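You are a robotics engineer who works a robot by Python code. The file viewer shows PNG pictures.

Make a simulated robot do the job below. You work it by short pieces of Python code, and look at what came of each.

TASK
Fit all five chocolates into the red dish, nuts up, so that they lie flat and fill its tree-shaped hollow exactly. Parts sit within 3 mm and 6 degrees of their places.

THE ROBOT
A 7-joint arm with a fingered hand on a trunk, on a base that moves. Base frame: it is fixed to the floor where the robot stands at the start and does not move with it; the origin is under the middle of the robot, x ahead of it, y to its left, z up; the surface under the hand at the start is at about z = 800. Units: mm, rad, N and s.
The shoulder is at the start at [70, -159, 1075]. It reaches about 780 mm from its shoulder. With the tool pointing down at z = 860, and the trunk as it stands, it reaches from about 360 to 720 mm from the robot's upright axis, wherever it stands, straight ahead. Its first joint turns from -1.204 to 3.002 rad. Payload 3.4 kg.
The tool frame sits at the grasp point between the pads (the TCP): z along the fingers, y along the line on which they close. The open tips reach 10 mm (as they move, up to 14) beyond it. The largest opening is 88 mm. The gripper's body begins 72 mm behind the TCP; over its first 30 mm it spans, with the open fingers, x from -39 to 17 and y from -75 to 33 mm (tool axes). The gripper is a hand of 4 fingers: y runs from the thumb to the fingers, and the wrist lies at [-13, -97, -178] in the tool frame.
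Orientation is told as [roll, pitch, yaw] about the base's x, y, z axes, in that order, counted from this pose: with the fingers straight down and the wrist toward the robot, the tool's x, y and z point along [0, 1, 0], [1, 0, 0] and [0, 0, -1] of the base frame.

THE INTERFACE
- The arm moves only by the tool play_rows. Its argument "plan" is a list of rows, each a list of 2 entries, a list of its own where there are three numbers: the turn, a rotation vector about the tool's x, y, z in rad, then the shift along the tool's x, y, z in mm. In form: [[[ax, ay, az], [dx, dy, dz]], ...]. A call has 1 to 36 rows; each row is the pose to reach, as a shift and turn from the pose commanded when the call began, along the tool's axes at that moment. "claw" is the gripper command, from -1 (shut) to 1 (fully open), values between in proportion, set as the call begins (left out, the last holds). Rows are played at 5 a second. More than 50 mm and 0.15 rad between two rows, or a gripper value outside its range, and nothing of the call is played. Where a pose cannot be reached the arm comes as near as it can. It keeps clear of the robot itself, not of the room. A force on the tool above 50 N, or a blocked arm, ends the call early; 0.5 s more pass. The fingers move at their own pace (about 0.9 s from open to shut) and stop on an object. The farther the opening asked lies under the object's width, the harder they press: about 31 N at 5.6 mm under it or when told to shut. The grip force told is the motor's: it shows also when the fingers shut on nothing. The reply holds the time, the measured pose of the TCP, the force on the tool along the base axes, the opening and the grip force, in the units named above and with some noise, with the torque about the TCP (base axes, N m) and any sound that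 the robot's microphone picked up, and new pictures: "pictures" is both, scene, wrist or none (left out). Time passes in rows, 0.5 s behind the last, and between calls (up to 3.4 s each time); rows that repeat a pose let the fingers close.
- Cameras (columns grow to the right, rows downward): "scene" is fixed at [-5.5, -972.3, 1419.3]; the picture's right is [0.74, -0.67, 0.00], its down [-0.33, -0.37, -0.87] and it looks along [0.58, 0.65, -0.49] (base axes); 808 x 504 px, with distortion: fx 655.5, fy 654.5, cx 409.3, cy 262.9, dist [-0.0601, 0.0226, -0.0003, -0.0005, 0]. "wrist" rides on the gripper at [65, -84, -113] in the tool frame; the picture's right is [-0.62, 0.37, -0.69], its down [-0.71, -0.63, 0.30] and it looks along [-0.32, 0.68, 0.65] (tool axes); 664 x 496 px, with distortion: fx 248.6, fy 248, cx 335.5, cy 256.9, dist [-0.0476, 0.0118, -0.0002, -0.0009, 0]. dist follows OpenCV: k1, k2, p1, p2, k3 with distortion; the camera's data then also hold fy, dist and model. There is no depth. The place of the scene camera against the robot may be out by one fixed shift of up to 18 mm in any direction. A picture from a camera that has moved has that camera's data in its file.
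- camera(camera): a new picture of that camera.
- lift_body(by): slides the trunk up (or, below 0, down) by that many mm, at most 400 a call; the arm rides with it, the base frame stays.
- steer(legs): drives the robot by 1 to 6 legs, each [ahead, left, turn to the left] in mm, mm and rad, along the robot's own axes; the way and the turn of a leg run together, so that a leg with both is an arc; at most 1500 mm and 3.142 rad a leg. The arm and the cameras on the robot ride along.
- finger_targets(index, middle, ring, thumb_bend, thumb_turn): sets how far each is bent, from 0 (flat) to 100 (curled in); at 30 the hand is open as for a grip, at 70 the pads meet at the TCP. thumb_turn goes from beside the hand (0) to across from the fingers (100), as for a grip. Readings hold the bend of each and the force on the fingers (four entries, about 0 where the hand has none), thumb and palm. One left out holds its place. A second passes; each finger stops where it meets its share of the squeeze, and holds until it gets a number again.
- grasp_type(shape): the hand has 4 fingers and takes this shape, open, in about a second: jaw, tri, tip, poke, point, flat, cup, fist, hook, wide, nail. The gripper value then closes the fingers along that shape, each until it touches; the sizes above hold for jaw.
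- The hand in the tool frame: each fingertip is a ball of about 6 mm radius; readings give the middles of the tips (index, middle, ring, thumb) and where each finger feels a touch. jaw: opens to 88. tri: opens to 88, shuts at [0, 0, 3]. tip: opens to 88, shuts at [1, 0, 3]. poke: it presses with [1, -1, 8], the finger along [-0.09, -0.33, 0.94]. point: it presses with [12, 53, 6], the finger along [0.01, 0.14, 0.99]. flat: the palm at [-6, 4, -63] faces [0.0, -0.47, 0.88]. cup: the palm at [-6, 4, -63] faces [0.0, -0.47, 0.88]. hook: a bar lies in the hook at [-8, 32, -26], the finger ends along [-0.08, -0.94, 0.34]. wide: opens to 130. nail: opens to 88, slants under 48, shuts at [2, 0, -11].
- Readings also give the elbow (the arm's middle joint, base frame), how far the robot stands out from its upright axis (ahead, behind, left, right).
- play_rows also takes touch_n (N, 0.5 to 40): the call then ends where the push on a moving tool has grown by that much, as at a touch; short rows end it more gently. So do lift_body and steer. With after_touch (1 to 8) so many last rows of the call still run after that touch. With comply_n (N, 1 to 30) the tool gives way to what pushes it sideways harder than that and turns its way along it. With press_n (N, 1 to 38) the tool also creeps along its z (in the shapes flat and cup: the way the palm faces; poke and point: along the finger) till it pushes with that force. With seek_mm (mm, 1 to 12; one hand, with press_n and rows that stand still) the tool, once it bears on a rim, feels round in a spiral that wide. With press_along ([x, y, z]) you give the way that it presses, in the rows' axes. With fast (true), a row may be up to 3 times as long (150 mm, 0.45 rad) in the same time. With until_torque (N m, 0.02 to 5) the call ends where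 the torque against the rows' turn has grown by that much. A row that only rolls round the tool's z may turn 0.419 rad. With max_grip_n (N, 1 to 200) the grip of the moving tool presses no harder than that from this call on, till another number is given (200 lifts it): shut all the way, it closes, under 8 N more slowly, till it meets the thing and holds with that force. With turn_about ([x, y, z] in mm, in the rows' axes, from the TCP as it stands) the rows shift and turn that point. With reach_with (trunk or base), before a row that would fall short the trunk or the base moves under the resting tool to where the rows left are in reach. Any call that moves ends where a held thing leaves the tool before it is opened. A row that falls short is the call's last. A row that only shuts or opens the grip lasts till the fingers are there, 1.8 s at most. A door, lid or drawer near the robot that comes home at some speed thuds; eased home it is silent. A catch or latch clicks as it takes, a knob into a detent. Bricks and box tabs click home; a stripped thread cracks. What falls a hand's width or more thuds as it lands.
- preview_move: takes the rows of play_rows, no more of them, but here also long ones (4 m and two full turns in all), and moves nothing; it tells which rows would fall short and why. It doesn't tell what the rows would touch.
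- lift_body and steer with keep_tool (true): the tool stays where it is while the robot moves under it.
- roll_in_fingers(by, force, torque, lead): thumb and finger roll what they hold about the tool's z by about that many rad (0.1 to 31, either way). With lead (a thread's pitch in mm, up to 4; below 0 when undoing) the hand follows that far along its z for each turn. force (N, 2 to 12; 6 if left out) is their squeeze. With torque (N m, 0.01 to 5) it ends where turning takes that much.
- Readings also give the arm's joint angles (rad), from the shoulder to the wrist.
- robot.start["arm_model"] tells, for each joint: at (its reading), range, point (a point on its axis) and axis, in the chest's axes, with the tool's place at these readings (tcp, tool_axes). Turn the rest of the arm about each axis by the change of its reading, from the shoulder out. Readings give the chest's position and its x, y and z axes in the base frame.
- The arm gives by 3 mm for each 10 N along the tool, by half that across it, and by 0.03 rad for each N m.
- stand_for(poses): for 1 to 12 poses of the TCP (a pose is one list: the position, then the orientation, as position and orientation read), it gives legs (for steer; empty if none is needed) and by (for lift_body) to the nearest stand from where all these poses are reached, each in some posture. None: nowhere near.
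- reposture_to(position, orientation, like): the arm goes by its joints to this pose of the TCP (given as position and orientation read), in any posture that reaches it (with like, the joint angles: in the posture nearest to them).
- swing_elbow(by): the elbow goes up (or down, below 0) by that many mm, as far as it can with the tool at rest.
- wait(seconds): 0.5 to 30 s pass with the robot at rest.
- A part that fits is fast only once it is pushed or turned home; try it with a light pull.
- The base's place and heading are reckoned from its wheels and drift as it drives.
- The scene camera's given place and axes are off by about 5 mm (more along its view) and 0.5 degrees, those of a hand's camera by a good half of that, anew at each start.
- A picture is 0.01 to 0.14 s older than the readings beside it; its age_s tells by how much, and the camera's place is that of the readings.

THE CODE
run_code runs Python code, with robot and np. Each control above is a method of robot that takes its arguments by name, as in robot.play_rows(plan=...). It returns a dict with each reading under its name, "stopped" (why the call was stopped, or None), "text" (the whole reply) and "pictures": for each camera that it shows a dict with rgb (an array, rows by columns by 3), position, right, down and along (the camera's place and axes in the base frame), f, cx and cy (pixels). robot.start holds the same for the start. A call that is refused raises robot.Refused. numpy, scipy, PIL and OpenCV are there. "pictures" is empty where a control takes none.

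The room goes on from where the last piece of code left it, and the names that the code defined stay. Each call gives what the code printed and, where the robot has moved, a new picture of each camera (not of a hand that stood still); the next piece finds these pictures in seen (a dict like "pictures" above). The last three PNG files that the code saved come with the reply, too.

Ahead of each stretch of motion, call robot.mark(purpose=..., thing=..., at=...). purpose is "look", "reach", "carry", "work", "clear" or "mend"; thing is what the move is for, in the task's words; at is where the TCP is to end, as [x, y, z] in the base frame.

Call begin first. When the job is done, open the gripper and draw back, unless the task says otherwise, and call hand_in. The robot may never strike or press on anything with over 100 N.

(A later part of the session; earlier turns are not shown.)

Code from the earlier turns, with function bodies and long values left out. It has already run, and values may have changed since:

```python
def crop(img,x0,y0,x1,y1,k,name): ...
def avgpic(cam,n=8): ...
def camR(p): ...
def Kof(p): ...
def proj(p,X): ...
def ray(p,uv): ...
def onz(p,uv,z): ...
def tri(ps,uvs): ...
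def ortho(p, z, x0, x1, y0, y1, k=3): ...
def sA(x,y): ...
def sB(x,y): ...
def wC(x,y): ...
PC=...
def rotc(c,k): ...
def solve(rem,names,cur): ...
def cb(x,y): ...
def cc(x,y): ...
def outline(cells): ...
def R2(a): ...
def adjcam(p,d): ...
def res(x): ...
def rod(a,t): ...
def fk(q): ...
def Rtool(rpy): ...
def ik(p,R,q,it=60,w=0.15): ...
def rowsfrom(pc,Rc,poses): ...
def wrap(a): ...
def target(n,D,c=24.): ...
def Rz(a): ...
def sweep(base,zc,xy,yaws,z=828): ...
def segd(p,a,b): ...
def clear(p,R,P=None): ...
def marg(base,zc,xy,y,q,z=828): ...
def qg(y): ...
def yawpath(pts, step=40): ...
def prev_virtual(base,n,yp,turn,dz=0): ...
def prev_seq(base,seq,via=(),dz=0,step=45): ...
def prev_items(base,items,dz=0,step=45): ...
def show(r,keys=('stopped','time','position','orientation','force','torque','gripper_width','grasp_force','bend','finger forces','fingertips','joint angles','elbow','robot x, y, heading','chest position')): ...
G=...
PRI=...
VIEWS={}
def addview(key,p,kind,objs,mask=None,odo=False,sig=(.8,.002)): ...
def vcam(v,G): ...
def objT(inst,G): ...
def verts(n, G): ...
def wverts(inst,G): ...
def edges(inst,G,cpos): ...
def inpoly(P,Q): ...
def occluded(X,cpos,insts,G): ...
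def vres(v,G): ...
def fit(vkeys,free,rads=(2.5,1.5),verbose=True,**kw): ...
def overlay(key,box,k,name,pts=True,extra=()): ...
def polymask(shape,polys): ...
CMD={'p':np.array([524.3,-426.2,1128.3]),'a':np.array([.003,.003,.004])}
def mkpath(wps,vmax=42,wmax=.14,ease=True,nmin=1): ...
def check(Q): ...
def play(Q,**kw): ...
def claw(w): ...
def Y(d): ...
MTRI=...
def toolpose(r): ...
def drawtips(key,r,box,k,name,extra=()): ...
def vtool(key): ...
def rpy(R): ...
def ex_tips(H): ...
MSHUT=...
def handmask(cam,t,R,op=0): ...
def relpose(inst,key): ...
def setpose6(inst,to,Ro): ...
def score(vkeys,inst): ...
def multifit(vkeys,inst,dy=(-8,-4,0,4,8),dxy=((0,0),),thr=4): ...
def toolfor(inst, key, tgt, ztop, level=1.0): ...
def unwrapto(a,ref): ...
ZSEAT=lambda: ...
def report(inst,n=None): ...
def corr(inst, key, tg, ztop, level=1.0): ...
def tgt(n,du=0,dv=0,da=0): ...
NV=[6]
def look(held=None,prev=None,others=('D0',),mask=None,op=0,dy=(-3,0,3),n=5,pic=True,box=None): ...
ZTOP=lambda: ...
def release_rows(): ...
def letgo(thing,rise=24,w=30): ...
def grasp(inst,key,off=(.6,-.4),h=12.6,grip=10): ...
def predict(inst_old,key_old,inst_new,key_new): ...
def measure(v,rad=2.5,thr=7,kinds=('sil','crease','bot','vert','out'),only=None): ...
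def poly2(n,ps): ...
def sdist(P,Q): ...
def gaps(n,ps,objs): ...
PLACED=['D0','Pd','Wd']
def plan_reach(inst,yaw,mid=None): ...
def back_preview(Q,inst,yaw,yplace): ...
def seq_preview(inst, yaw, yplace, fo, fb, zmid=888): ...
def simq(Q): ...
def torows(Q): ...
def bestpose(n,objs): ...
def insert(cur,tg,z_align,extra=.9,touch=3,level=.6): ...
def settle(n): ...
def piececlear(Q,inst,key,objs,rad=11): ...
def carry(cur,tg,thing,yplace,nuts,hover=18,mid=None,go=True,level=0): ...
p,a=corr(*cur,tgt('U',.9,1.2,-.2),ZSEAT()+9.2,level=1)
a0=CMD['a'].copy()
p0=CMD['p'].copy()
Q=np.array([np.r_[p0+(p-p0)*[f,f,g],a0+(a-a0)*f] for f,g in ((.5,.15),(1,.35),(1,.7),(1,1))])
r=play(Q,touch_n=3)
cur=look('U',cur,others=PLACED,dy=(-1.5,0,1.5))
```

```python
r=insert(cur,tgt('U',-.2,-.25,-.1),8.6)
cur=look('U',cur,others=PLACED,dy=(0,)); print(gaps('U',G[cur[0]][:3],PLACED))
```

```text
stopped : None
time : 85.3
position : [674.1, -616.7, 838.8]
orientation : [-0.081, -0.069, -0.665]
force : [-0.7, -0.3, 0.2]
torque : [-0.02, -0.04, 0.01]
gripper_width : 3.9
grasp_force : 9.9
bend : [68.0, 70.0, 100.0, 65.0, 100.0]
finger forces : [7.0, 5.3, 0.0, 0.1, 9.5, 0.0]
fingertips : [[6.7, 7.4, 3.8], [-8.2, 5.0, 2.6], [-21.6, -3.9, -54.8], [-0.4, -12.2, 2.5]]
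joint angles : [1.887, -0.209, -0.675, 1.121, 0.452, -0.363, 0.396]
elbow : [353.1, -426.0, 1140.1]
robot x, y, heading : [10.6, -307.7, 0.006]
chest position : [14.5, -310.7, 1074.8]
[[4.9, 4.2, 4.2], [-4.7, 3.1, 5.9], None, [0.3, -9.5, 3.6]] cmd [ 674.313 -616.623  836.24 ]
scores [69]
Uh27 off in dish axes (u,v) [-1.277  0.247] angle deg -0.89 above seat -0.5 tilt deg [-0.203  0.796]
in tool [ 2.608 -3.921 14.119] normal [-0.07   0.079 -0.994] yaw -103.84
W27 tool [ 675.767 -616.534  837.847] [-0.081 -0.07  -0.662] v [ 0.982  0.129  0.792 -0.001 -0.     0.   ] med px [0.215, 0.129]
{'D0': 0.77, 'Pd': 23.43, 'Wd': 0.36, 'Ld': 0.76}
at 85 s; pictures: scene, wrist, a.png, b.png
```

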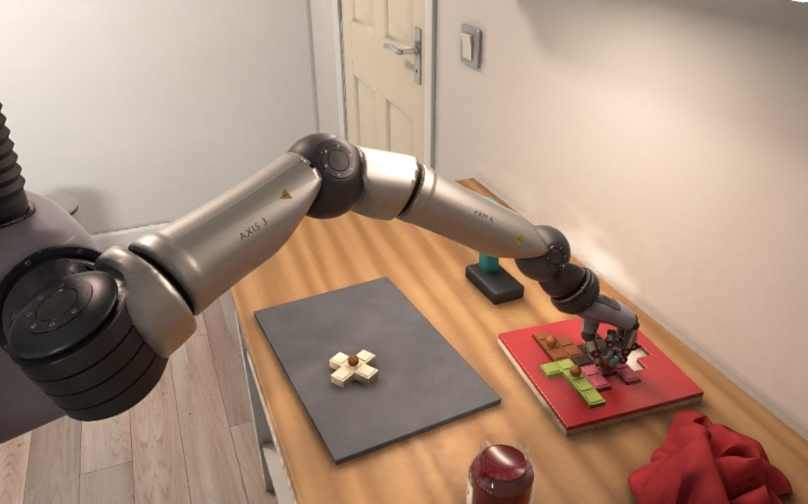

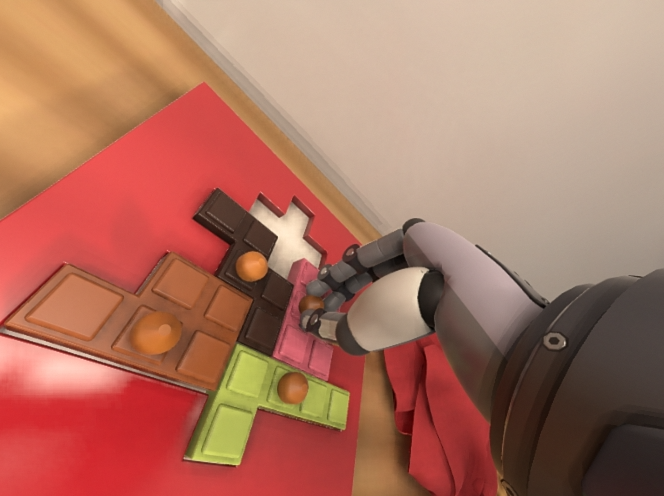

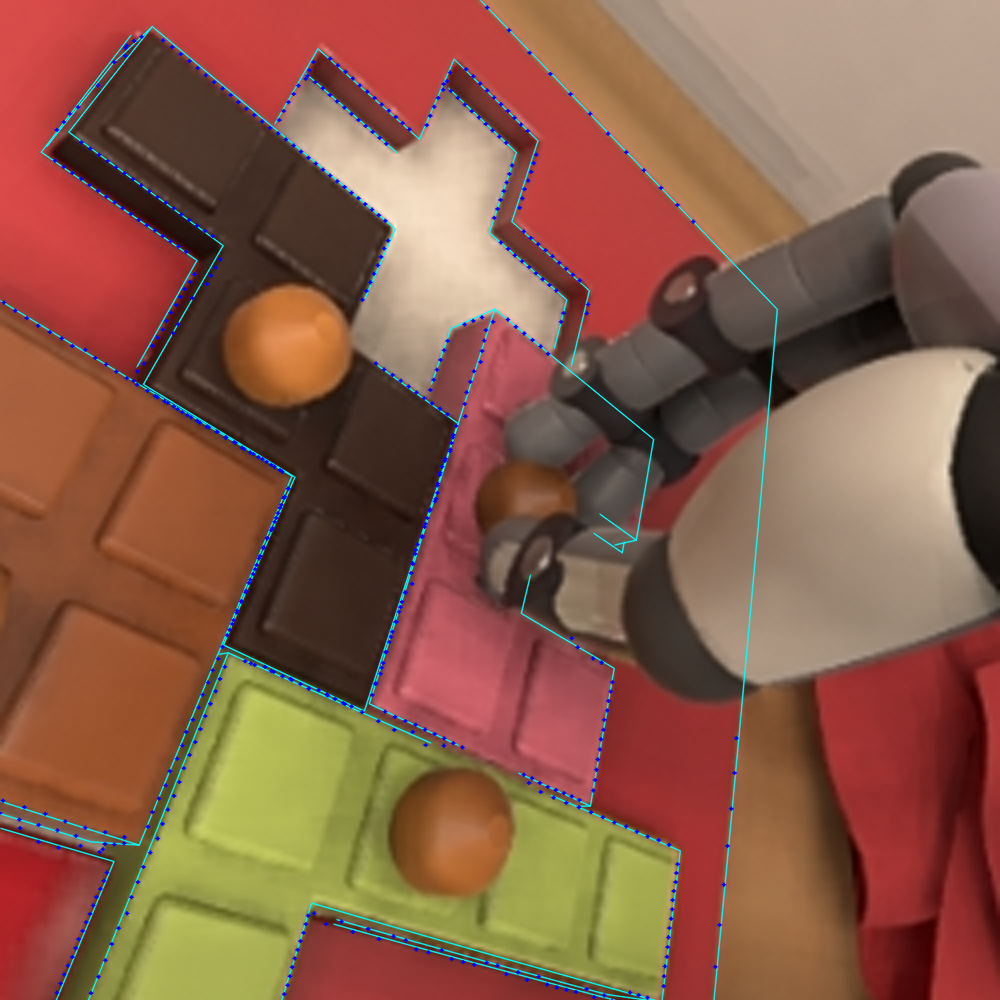

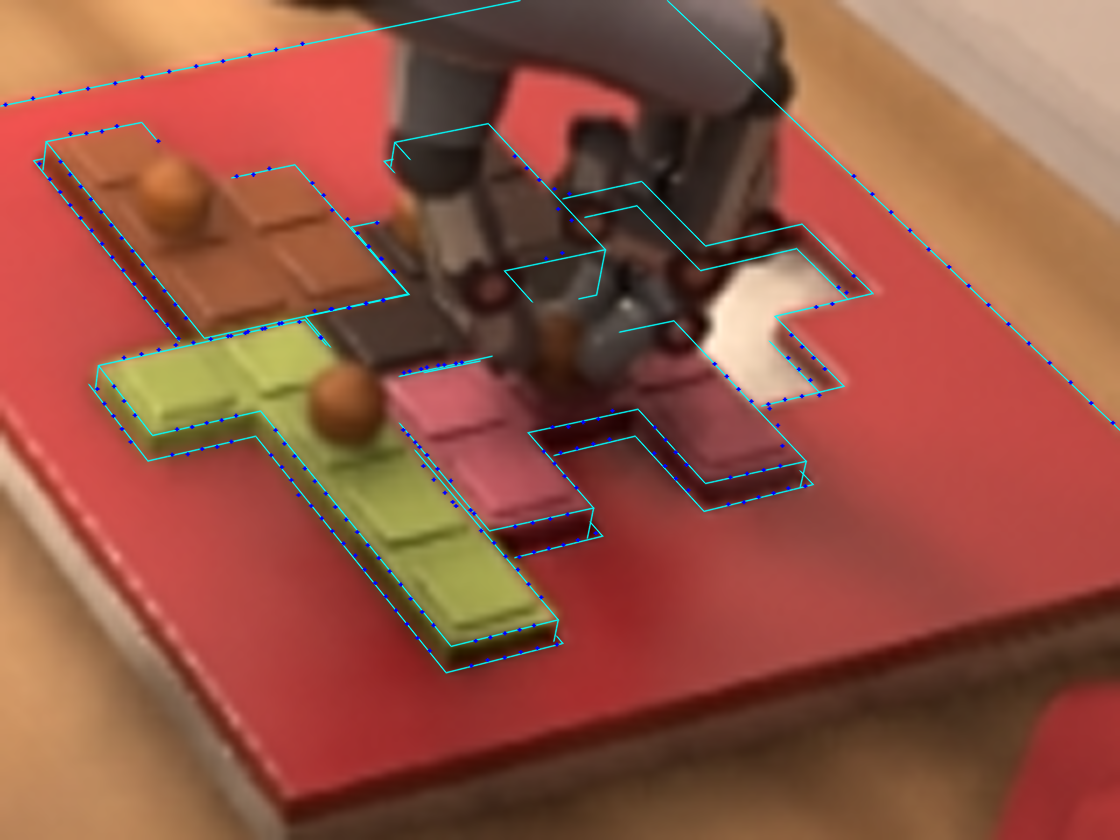

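```python
d=R2(G['D0'][2])@[1.3,-.25]; q=np.r_[CMD['p']+np.r_[d,0],CMD['a']+[0,0,.008]]
r=play(np.array([q]))
cur=look('U',cur,others=PLACED,dy=(0,),pic=False); print(gaps('U',G[cur[0]][:3],PLACED))
```

```text
stopped : None
time : 86.0
position : [673.4, -616.6, 838.8]
orientation : [-0.082, -0.071, -0.656]
force : [1.4, 0.2, 1.5]
torque : [-0.03, -0.01, 0.03]
gripper_width : 3.9
grasp_force : 9.2
bend : [68.0, 70.0, 100.0, 65.0, 100.0]
finger forces : [7.8, 5.2, 0.0, 0.1, 9.3, 0.1]
fingertips : [[6.7, 7.4, 3.8], [-8.2, 5.0, 2.6], [-21.6, -3.9, -54.8], [-0.4, -12.2, 2.5]]
joint angles : [1.895, -0.204, -0.663, 1.129, 0.45, -0.351, 0.38]
elbow : [356.4, -428.0, 1142.6]
robot x, y, heading : [10.6, -307.7, 0.008]
chest position : [14.6, -310.6, 1074.9]
cmd [ 673.564 -617.714  836.24 ] [-0.08  -0.066 -0.652]
scores [65]
Uh28 off in dish axes (u,v) [-1.247 -0.206] angle deg -0.39 above seat -0.69 tilt deg [-0.431  0.518]
in tool [ 2.71  -3.711 14.125] normal [-0.069  0.072 -0.995] yaw -103.78
W28 tool [ 675.137 -616.327  837.651] [-0.081 -0.07  -0.653] v [ 1.486  0.14  -0.054 -0.002 -0.002  0.001] med px [0.227, 0.122]
{'D0': 0.63, 'Pd': 23.78, 'Wd': 0.31, 'Ld': 0.61}
at 86 s; pictures: scene, wrist
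```

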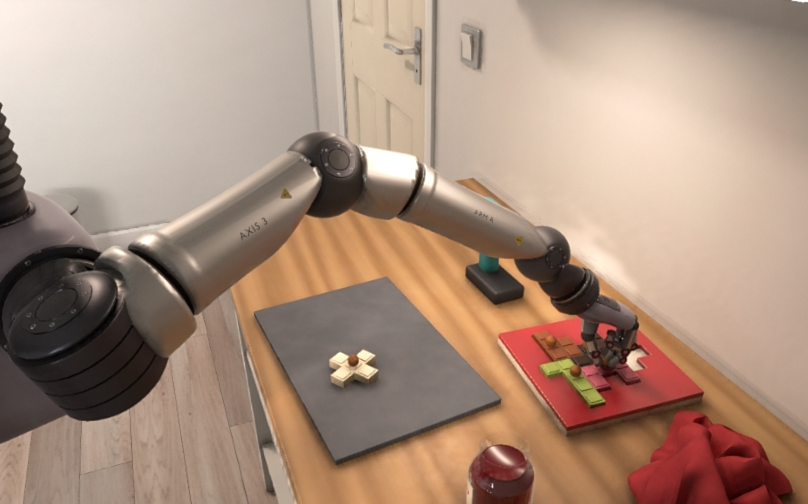

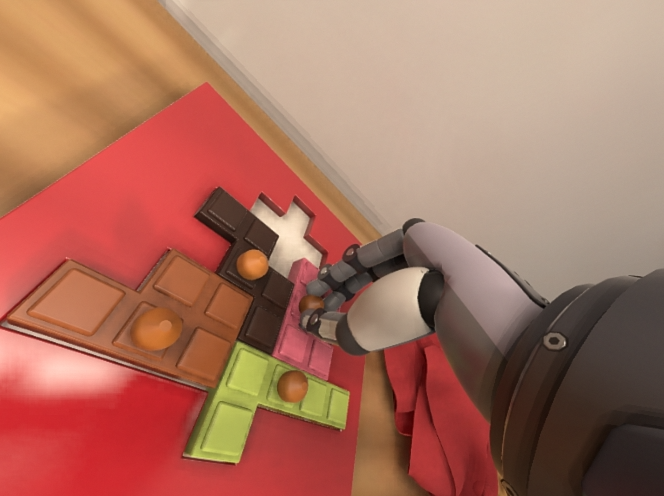

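```python
d=R2(G['D0'][2])@[1.0,0]; q=np.r_[CMD['p']+np.r_[d,.7],CMD['a']]
r=play(np.array([q]))
cur=look('U',cur,others=PLACED,dy=(0,)); print(gaps('U',G[cur[0]][:3],PLACED))
```

```text
stopped : None
time : 86.6
position : [673.1, -618.4, 837.9]
orientation : [-0.08, -0.067, -0.655]
force : [1.3, 0.6, 0.1]
torque : [-0.03, 0.0, 0.0]
gripper_width : 3.9
grasp_force : 10.3
bend : [68.0, 70.0, 100.0, 65.0, 100.0]
finger forces : [7.7, 5.2, 0.0, 0.0, 9.2, 0.0]
fingertips : [[6.7, 7.4, 3.8], [-8.2, 5.0, 2.6], [-21.6, -3.9, -54.8], [-0.4, -12.2, 2.5]]
joint angles : [1.899, -0.201, -0.66, 1.134, 0.449, -0.349, 0.375]
elbow : [351.8, -427.7, 1143.0]
robot x, y, heading : [10.6, -307.6, 0.006]
chest position : [14.8, -310.7, 1074.8]
cmd [ 673.163 -618.631  836.94 ] [-0.08  -0.066 -0.652]
scores [65]
Uh29 off in dish axes (u,v) [ 0.643 -0.583] angle deg 0.02 above seat -0.01 tilt deg [0.833 0.206]
in tool [ 2.324 -3.633 14.144] normal [-0.09   0.077 -0.993] yaw -104.29
W29 tool [ 674.257 -617.586  838.304] [-0.081 -0.066 -0.655] v [ 1.155 -0.677  1.026 -0.     0.001  0.001] med px [0.201, 0.122]
{'D0': 0.41, 'Pd': 25.78, 'Wd': 2.12, 'Ld': 0.4}
at 87 s; pictures: scene, wrist, a.png, b.png
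```

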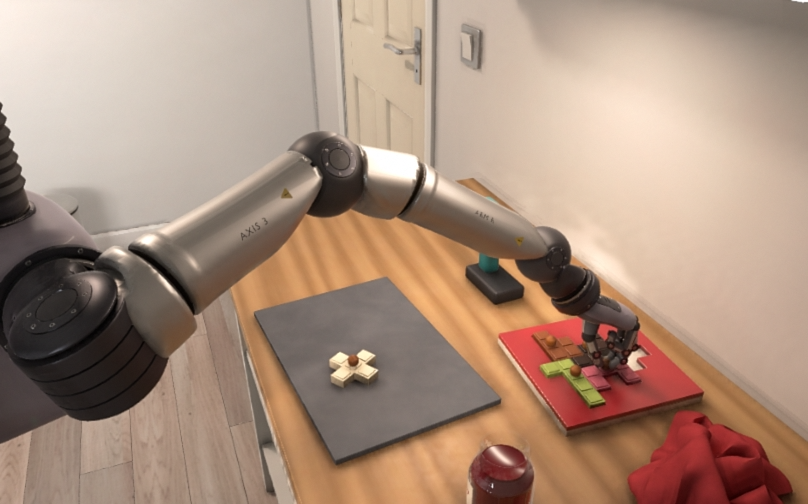

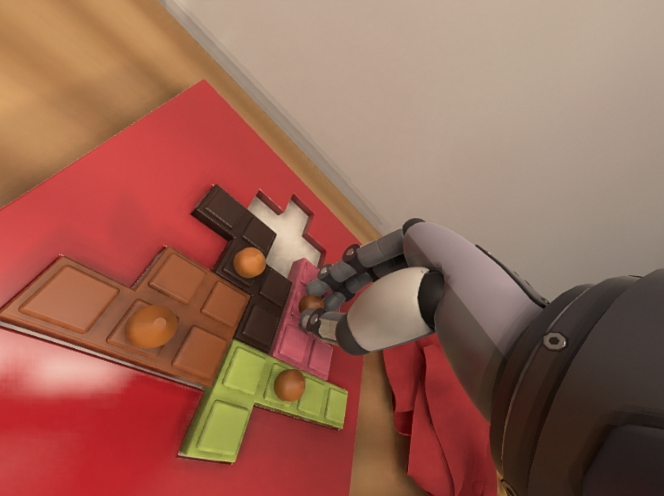

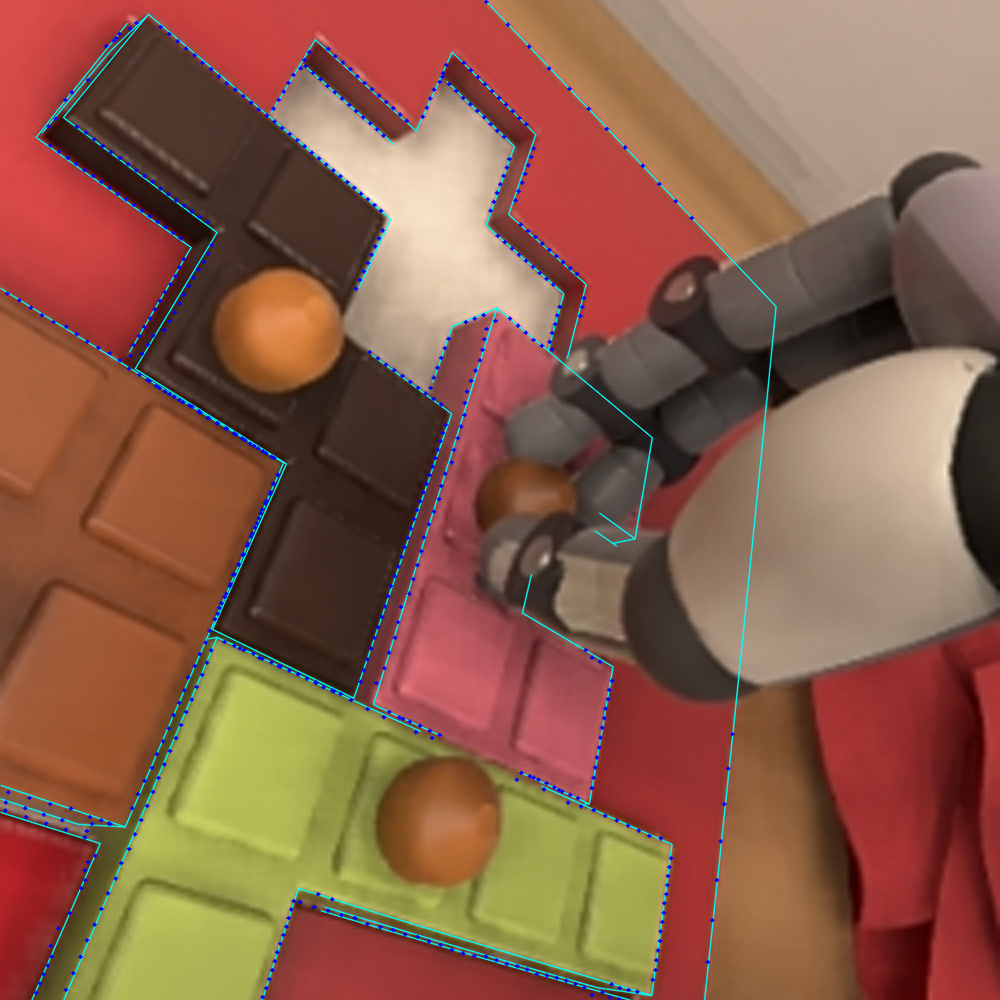

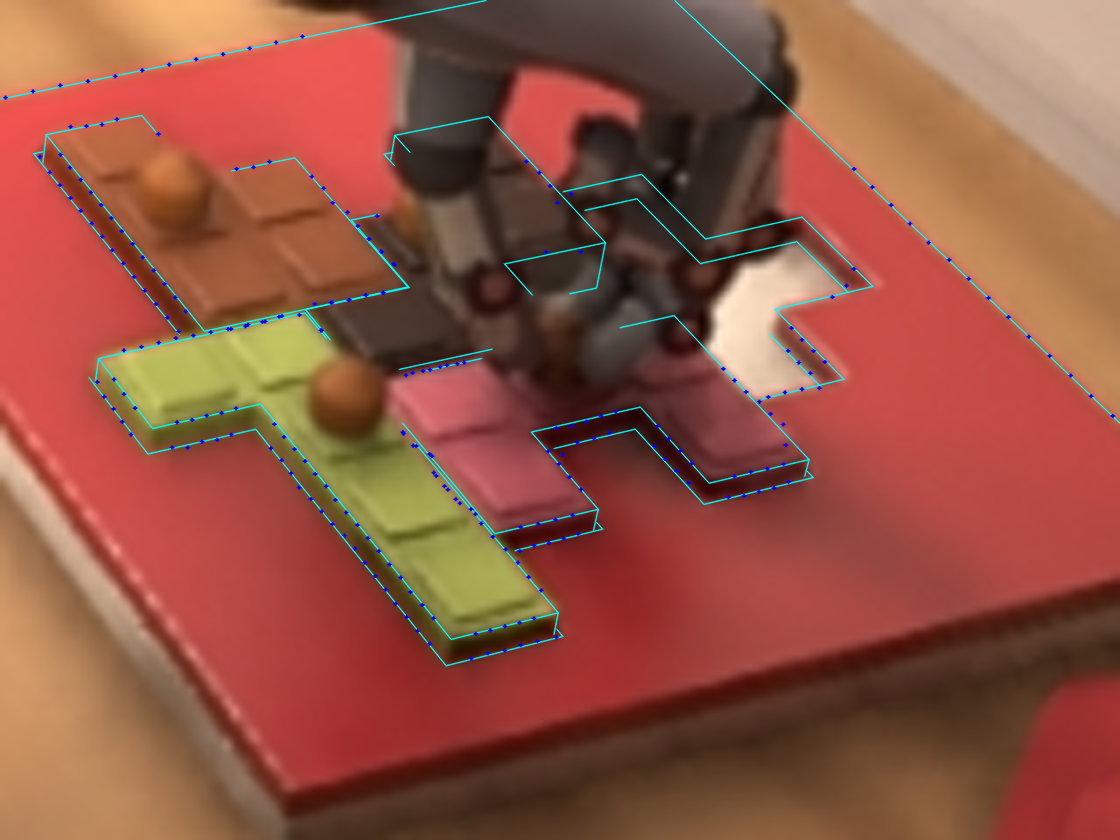

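```python
def settle(n):
    G[n+'d']=np.r_[G[cur[0]][:3],ZSEAT()-.3,0,0]; PRI[n+'d']=(G[n+'d'].copy(),[5,5,.1,.1,.001,.001]); PLACED.append(n+'d')
    look(None,others=PLACED,mask=MTRI,op=12,pic=False); k=str(NV[0])
    fit(['W'+k,'S'+k],['vW'+k]+PLACED[1:],rads=(1.5,1.2),verbose=False,thr=5)
    for o in PLACED[1:]: report(o)
    return k
r=letgo('pink U-shaped chocolate'); kU=settle('U')
Q=plan_reach('X0',14); ok=check(Q) and back_preview(Q,'X0',14,-23); print(simq(Q)[-1])
if ok:
    robot.mark(purpose='reach',thing='white cross-shaped chocolate',at=[*G['X0'][:2].round(1).tolist(),836])
    r=play(Q)
    cur=look(None,others=['X0'],mask=MTRI,op=12,box=(180,180,430,430))
```

```text
stopped : None
time : 89.2
position : [671.9, -619.3, 863.4]
orientation : [-0.078, -0.068, -0.655]
force : [0.0, 0.6, -0.2]
torque : [0.02, 0.0, -0.01]
gripper_width : 30.1
grasp_force : 0.0
bend : [56.0, 56.0, 95.0, 56.0, 100.0]
finger forces : [0.0, 0.0, 0.0, 0.0, 0.0, 0.0]
fingertips : [[7.2, 21.0, 2.9], [-7.6, 20.8, 3.1], [-21.0, -6.4, -45.7], [0.2, -22.1, 2.7]]
joint angles : [1.955, -0.204, -0.656, 1.154, 0.44, -0.382, 0.36]
elbow : [348.9, -427.2, 1157.5]
robot x, y, heading : [10.6, -307.6, 0.006]
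chest position : [14.3, -310.6, 1074.8]
cmd [ 673.163 -618.631  860.94 ] [-0.08  -0.066 -0.652]
W30 tool [ 673.731 -617.564  862.656] [-0.081 -0.065 -0.655] v [ 1.767 -0.432 -0.825  0.002  0.001 -0.001] med px [0.2, 0.121]
Pd off in dish axes (u,v) [-0.163  0.452] angle deg -0.3 above seat -0.27 tilt deg [0.002 0.003]
Wd off in dish axes (u,v) [-0.76  -0.358] angle deg -0.48 above seat -0.25 tilt deg [-0.009 -0.006]
Ld off in dish axes (u,v) [-0.024 -0.487] angle deg 0.27 above seat -0.23 tilt deg [ 0.002 -0.006]
Ud off in dish axes (u,v) [ 1.043 -0.609] angle deg 0.33 above seat -0.28 tilt deg [0.013 0.003]
rows 12 clearance {'gun': 76, 'jar': 156, 'cloth': 91, 'wall': 113}
every row is in reach
back: every row is in reach
[ 2.639  0.002  0.242  2.433  0.174  0.435 -0.254  0.     0.   ]
stopped : None
time : 93.0
position : [415.8, -375.2, 854.6]
orientation : [-0.002, 0.0, 0.244]
force : [1.2, 0.6, -0.2]
torque : [0.01, -0.01, 0.02]
gripper_width : 30.1
grasp_force : 0.1
bend : [56.0, 56.0, 95.0, 56.0, 100.0]
finger forces : [0.0, 0.0, 0.0, 0.1, 0.1, 0.0]
fingertips : [[7.2, 21.0, 2.9], [-7.6, 20.8, 3.1], [-21.0, -6.4, -45.7], [0.2, -22.1, 2.7]]
joint angles : [2.662, -0.033, 0.229, 2.438, 0.115, 0.422, -0.171]
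elbow : [238.6, -451.4, 1308.7]
robot x, y, heading : [10.6, -307.6, 0.006]
chest position : [12.5, -309.5, 1074.4]
cmd [ 416.212 -374.99   852.   ] [0.    0.    0.244]
W31 tool [ 417.538 -373.443  853.973] [0.    0.001 0.248] v [ 0.773  0.804 -0.36   0.001 -0.     0.   ] med px [0.045, 0.101]
at 93 s; pictures: scene, wrist, a.png, b.png
```

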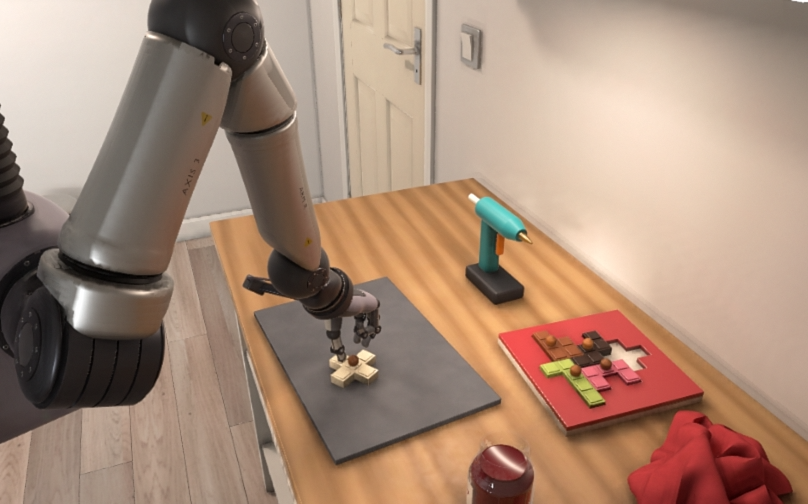

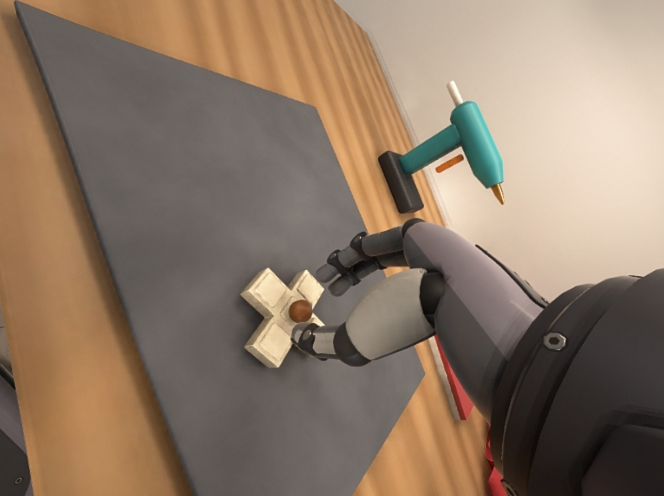

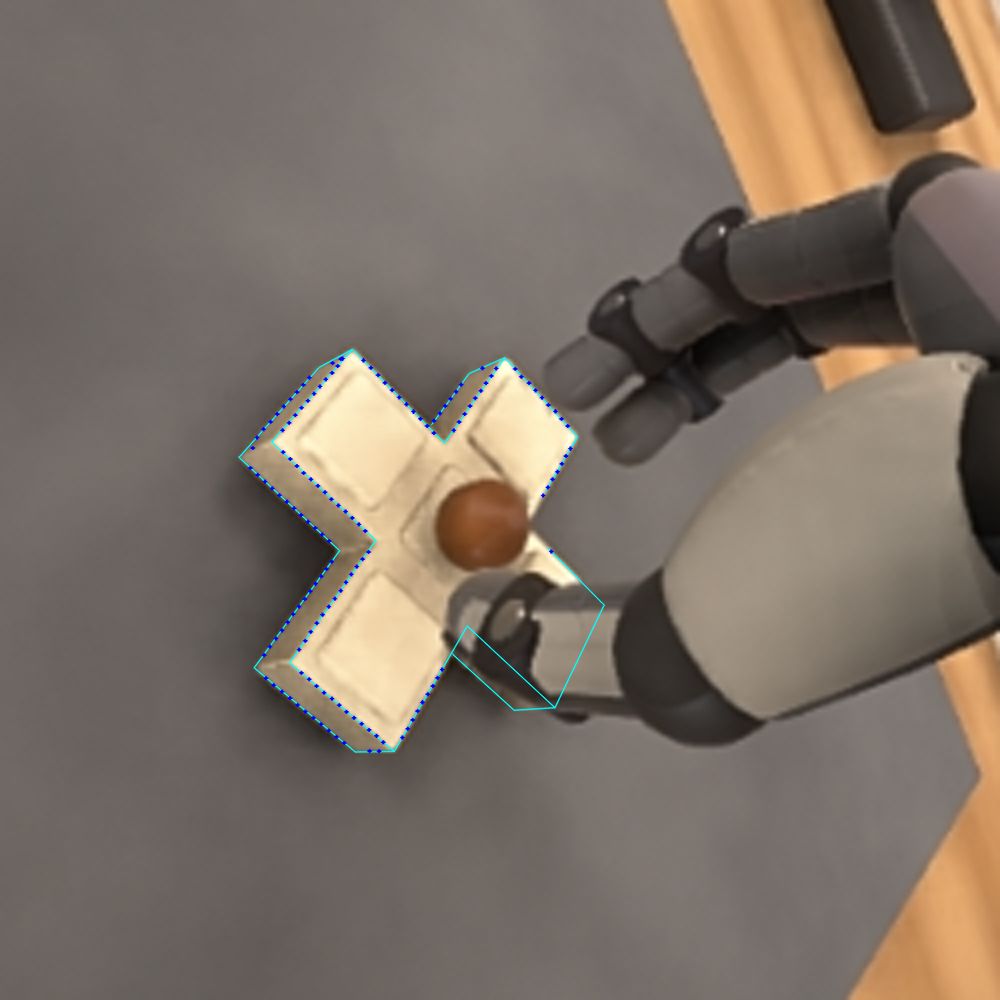

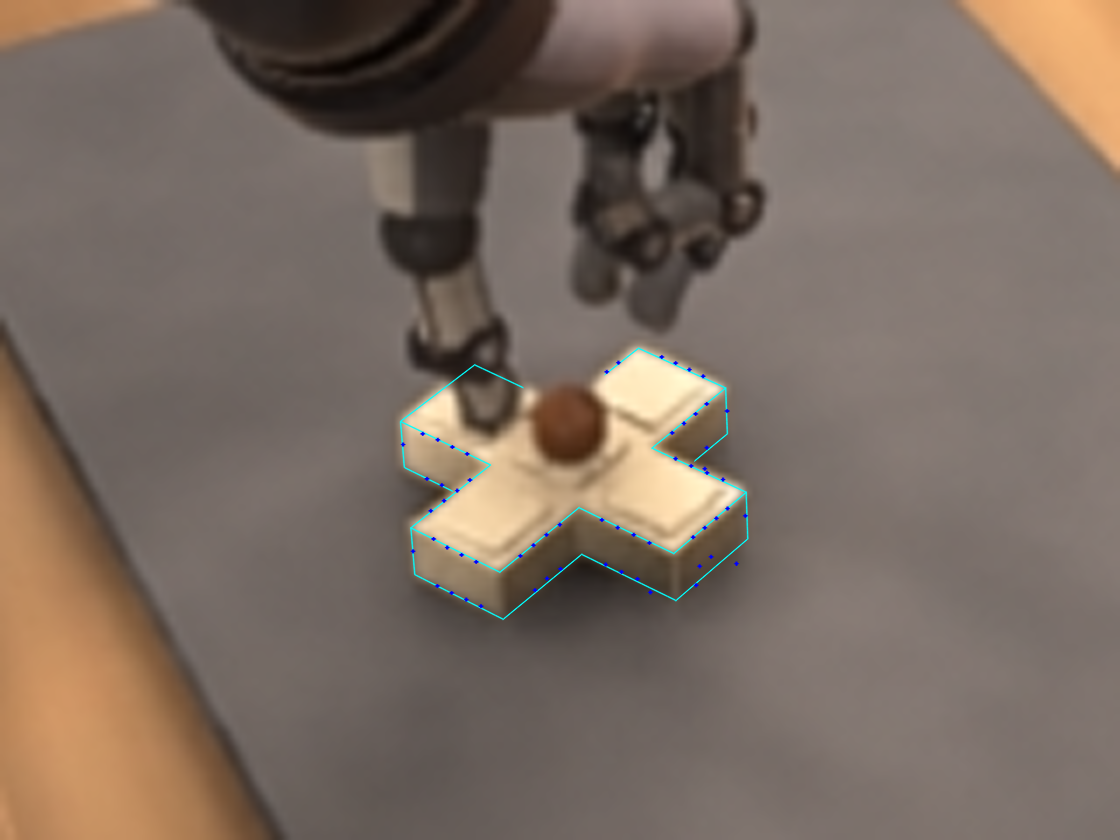

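```python
t,R=vtool(cur[1]); print('nut in tool now',R.T@(np.r_[G['X0'][:2],ZTOP()]-t))
r=grasp('X0',cur[1],off=(.2,-1.4),h=12.6)
cur=look('X',('X0',None),others=[],dy=(-7,-3.5,0,3.5,7)) if False else None
NV[0]+=1; k=str(NV[0]); Wp,_=avgpic('wrist',5); Sp,_=avgpic('scene',5)
addview('W'+k,Wp,'wrist',['Xh'+k],MSHUT); G['Xh'+k]=np.r_[G['X0'],ZTOP(),0,0]; t,R=vtool('W'+k)
addview('S'+k,Sp,'scene',['Xh'+k],handmask(vcam(VIEWS['S0'],G),t,R)); cur=('Xh'+k,'W'+k)
multifit(['W'+k,'S'+k],cur[0],dy=(-6,-3,0,3,6)); fit(['W'+k,'S'+k],['vW'+k,cur[0]],rads=(1.5,1.2),thr=5,verbose=False)
print(G[cur[0]]-np.r_[G['X0'],ZTOP(),0,0],relpose(*cur)[0]); overlay('W'+k,(200,220,400,400),5,'a.png')
addview('S31d',VIEWS['S31']['p'],'scene',PLACED[:])
fit(['S31d','W'+kU],['vW'+kU]+PLACED[1:],rads=(1.5,1.2),verbose=False,thr=5)
for o in PLACED[1:]: report(o)
bx=bestpose('X',PLACED); overlay('S31d',(520,300,680,420),7,'c.png')
```

```text
nut in tool now [-1.176 -1.641 30.317]
move [  0.08   -1.398 -17.717]
stopped : None
time : 94.5
position : [416.4, -376.2, 834.3]
orientation : [-0.002, -0.002, 0.244]
force : [0.0, -0.4, 2.5]
torque : [-0.02, 0.01, 0.0]
gripper_width : 30.2
grasp_force : 0.2
bend : [56.0, 56.0, 95.0, 56.0, 100.0]
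finger forces : [0.1, 1.0, 0.0, 0.1, 1.2, 0.1]
fingertips : [[7.2, 21.0, 2.9], [-7.6, 20.8, 3.1], [-21.0, -6.4, -45.7], [0.3, -21.8, 1.2]]
joint angles : [2.58, -0.023, 0.223, 2.421, 0.119, 0.485, -0.197]
elbow : [255.2, -454.2, 1299.0]
robot x, y, heading : [10.6, -307.7, 0.006]
chest position : [13.8, -309.9, 1074.1]
cmd [ 416.292 -376.387  834.283] [0.    0.    0.244]
stopped : None
time : 96.0
position : [416.1, -376.5, 835.0]
orientation : [-0.002, 0.0, 0.244]
force : [-1.3, 0.6, 1.4]
torque : [-0.01, -0.03, 0.02]
gripper_width : 6.1
grasp_force : 9.7
bend : [68.0, 68.0, 97.0, 66.0, 100.0]
finger forces : [5.2, 3.6, 0.0, 0.0, 9.0, 0.1]
fingertips : [[7.4, 8.0, 3.7], [-6.8, 7.6, 3.0], [-21.2, -5.9, -49.4], [0.2, -12.4, 3.0]]
joint angles : [2.58, -0.023, 0.223, 2.421, 0.119, 0.483, -0.197]
elbow : [256.0, -454.2, 1296.8]
robot x, y, heading : [10.6, -307.6, 0.006]
chest position : [13.7, -309.9, 1074.0]
cmd [ 416.292 -376.387  834.283] [0.    0.    0.244]
[[7.1, 5.9, 6.7], [-5.5, 4.7, 3.9], None, [-0.2, -8.0, 3.1]]
scores [118, 118, 118, 118, 118]
[-0.063  0.01   0.001  0.004 -0.    -0.003] [ 0.28  -2.042 11.407]
Pd off in dish axes (u,v) [-0.107  0.447] angle deg -0.29 above seat -0.26 tilt deg [0.001 0.002]
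Wd off in dish axes (u,v) [-0.71  -0.352] angle deg -0.48 above seat -0.26 tilt deg [-0.01  -0.004]
Ld off in dish axes (u,v) [ 0.035 -0.468] angle deg 0.29 above seat -0.23 tilt deg [ 0.004 -0.006]
Ud off in dish axes (u,v) [ 1.074 -0.605] angle deg 0.35 above seat -0.28 tilt deg [0.014 0.003]
best [-0.001 -0.004 -0.006] {'D0': 1.07, 'Pd': 24.73, 'Wd': 1.3, 'Ld': 49.46, 'Ud': 1.57}
at 96 s; pictures: scene, wrist, a.png, c.png
```

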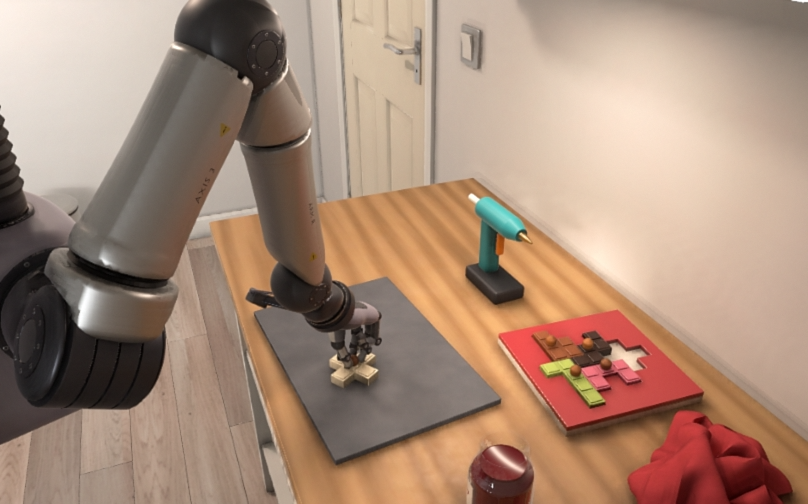

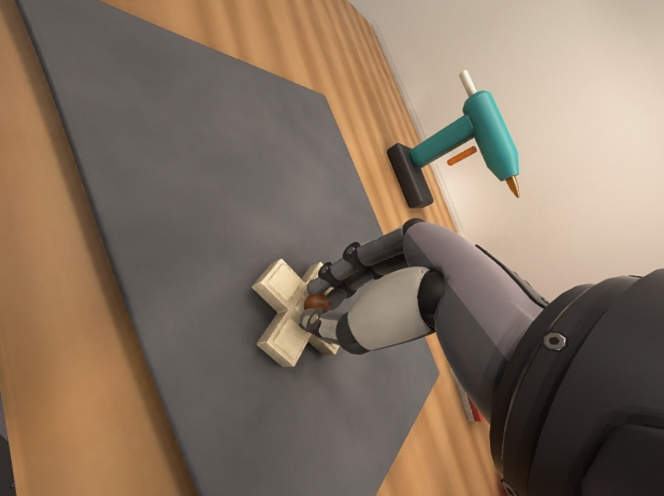

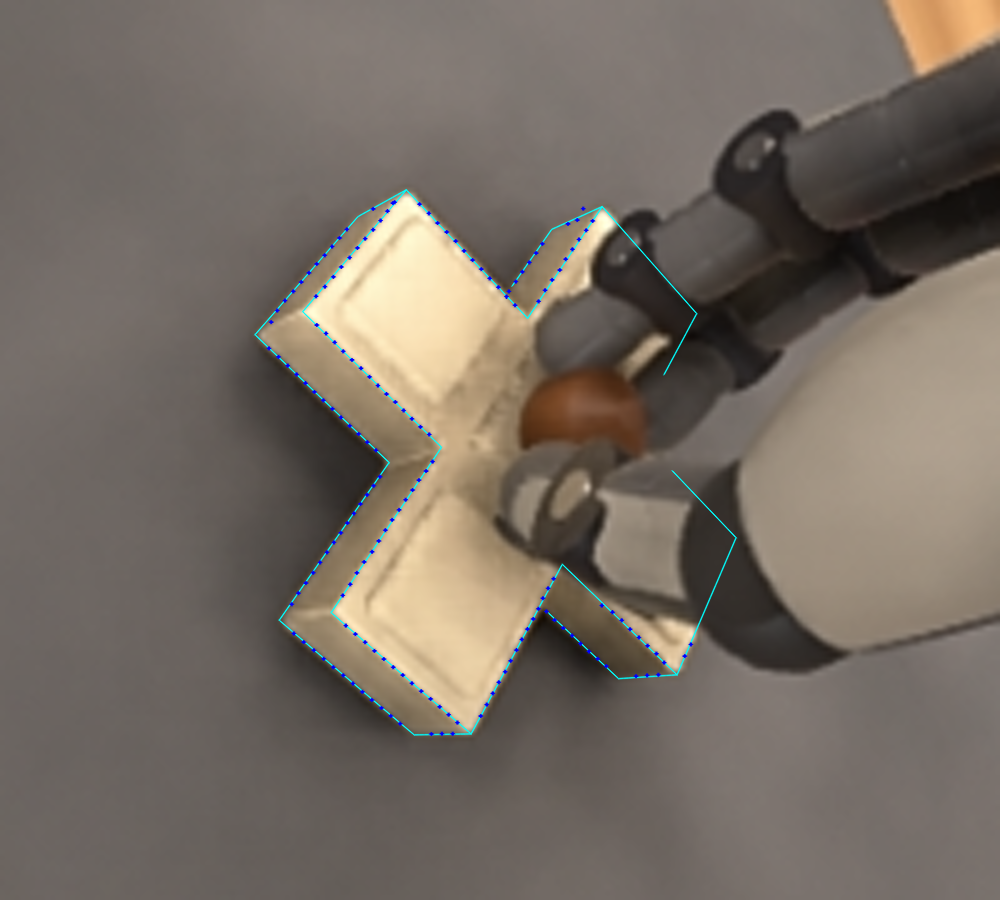

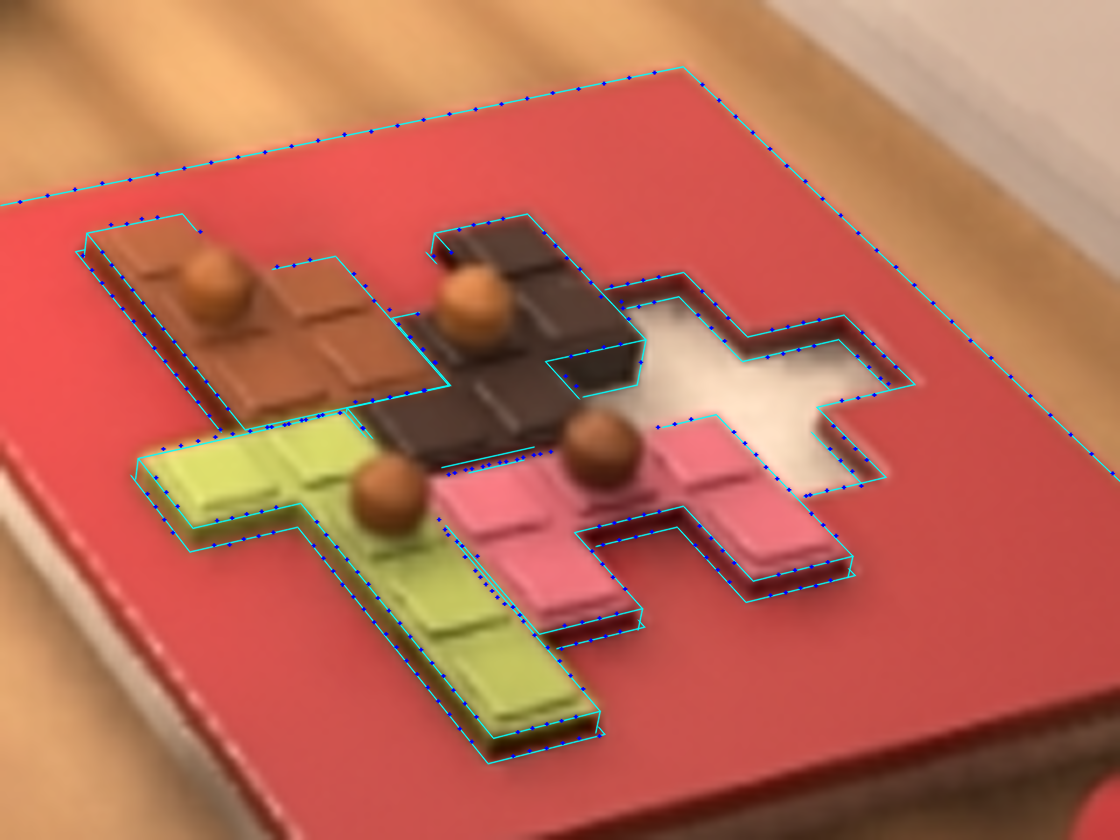

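```python
if carry(cur,tgt('X',.3,1.2),'white cross-shaped chocolate',-23,['Pd','Wd','Ld','Ud'],hover=18):
    cur=look('X',cur,others=PLACED,dy=(-5,0,5)); print(gaps('X',G[cur[0]][:3],PLACED))
```

```text
to [ 729.871 -614.184  851.725] [  0.      0.    -22.568] over nuts 23.49191526764298
rows 17 clearance {'gun': 63, 'jar': 168, 'cloth': 103, 'wall': 46}
every row is in reach
stopped : None
time : 100.7
position : [731.6, -615.2, 852.4]
orientation : [0.002, -0.002, -0.395]
force : [0.0, 0.2, -0.9]
torque : [-0.01, -0.01, -0.01]
gripper_width : 6.7
grasp_force : 10.1
bend : [68.0, 68.0, 100.0, 66.0, 100.0]
finger forces : [6.5, 4.9, 0.0, 0.1, 9.1, 0.0]
fingertips : [[6.9, 7.8, 4.0], [-7.6, 7.8, 3.8], [-20.7, -4.0, -55.0], [-1.2, -11.3, 1.9]]
joint angles : [1.773, 0.122, -0.354, 0.567, 0.25, -0.588, 0.148]
elbow : [361.0, -512.5, 1103.6]
robot x, y, heading : [10.6, -307.6, 0.006]
chest position : [14.9, -311.0, 1073.0]
cmd [ 729.871 -614.184  851.725] [ 0.     0.    -0.394]
[[4.8, 5.2, 4.2], [-5.8, 5.8, 2.9], None, [0.8, -7.0, 2.3]]
scores [125, 125, 125]
Xh33 off in dish axes (u,v) [-1.013  3.613] angle deg 0.1 above seat 17.05 tilt deg [0.174 0.722]
in tool [-0.36  -1.097 11.804] normal [ 0.003  0.014 -1.   ] yaw -178.85
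W33 tool [ 731.957 -612.493  852.672] [ 0.001 -0.001 -0.39 ] v [ 0.185  0.423 -0.06  -0.     0.     0.004] med px [0.17, 0.097]
{'D0': -2.6, 'Pd': 28.31, 'Wd': 0.47, 'Ld': 53.1, 'Ud': 2.88}
at 101 s; pictures: scene, wrist, a.png, b.png
```

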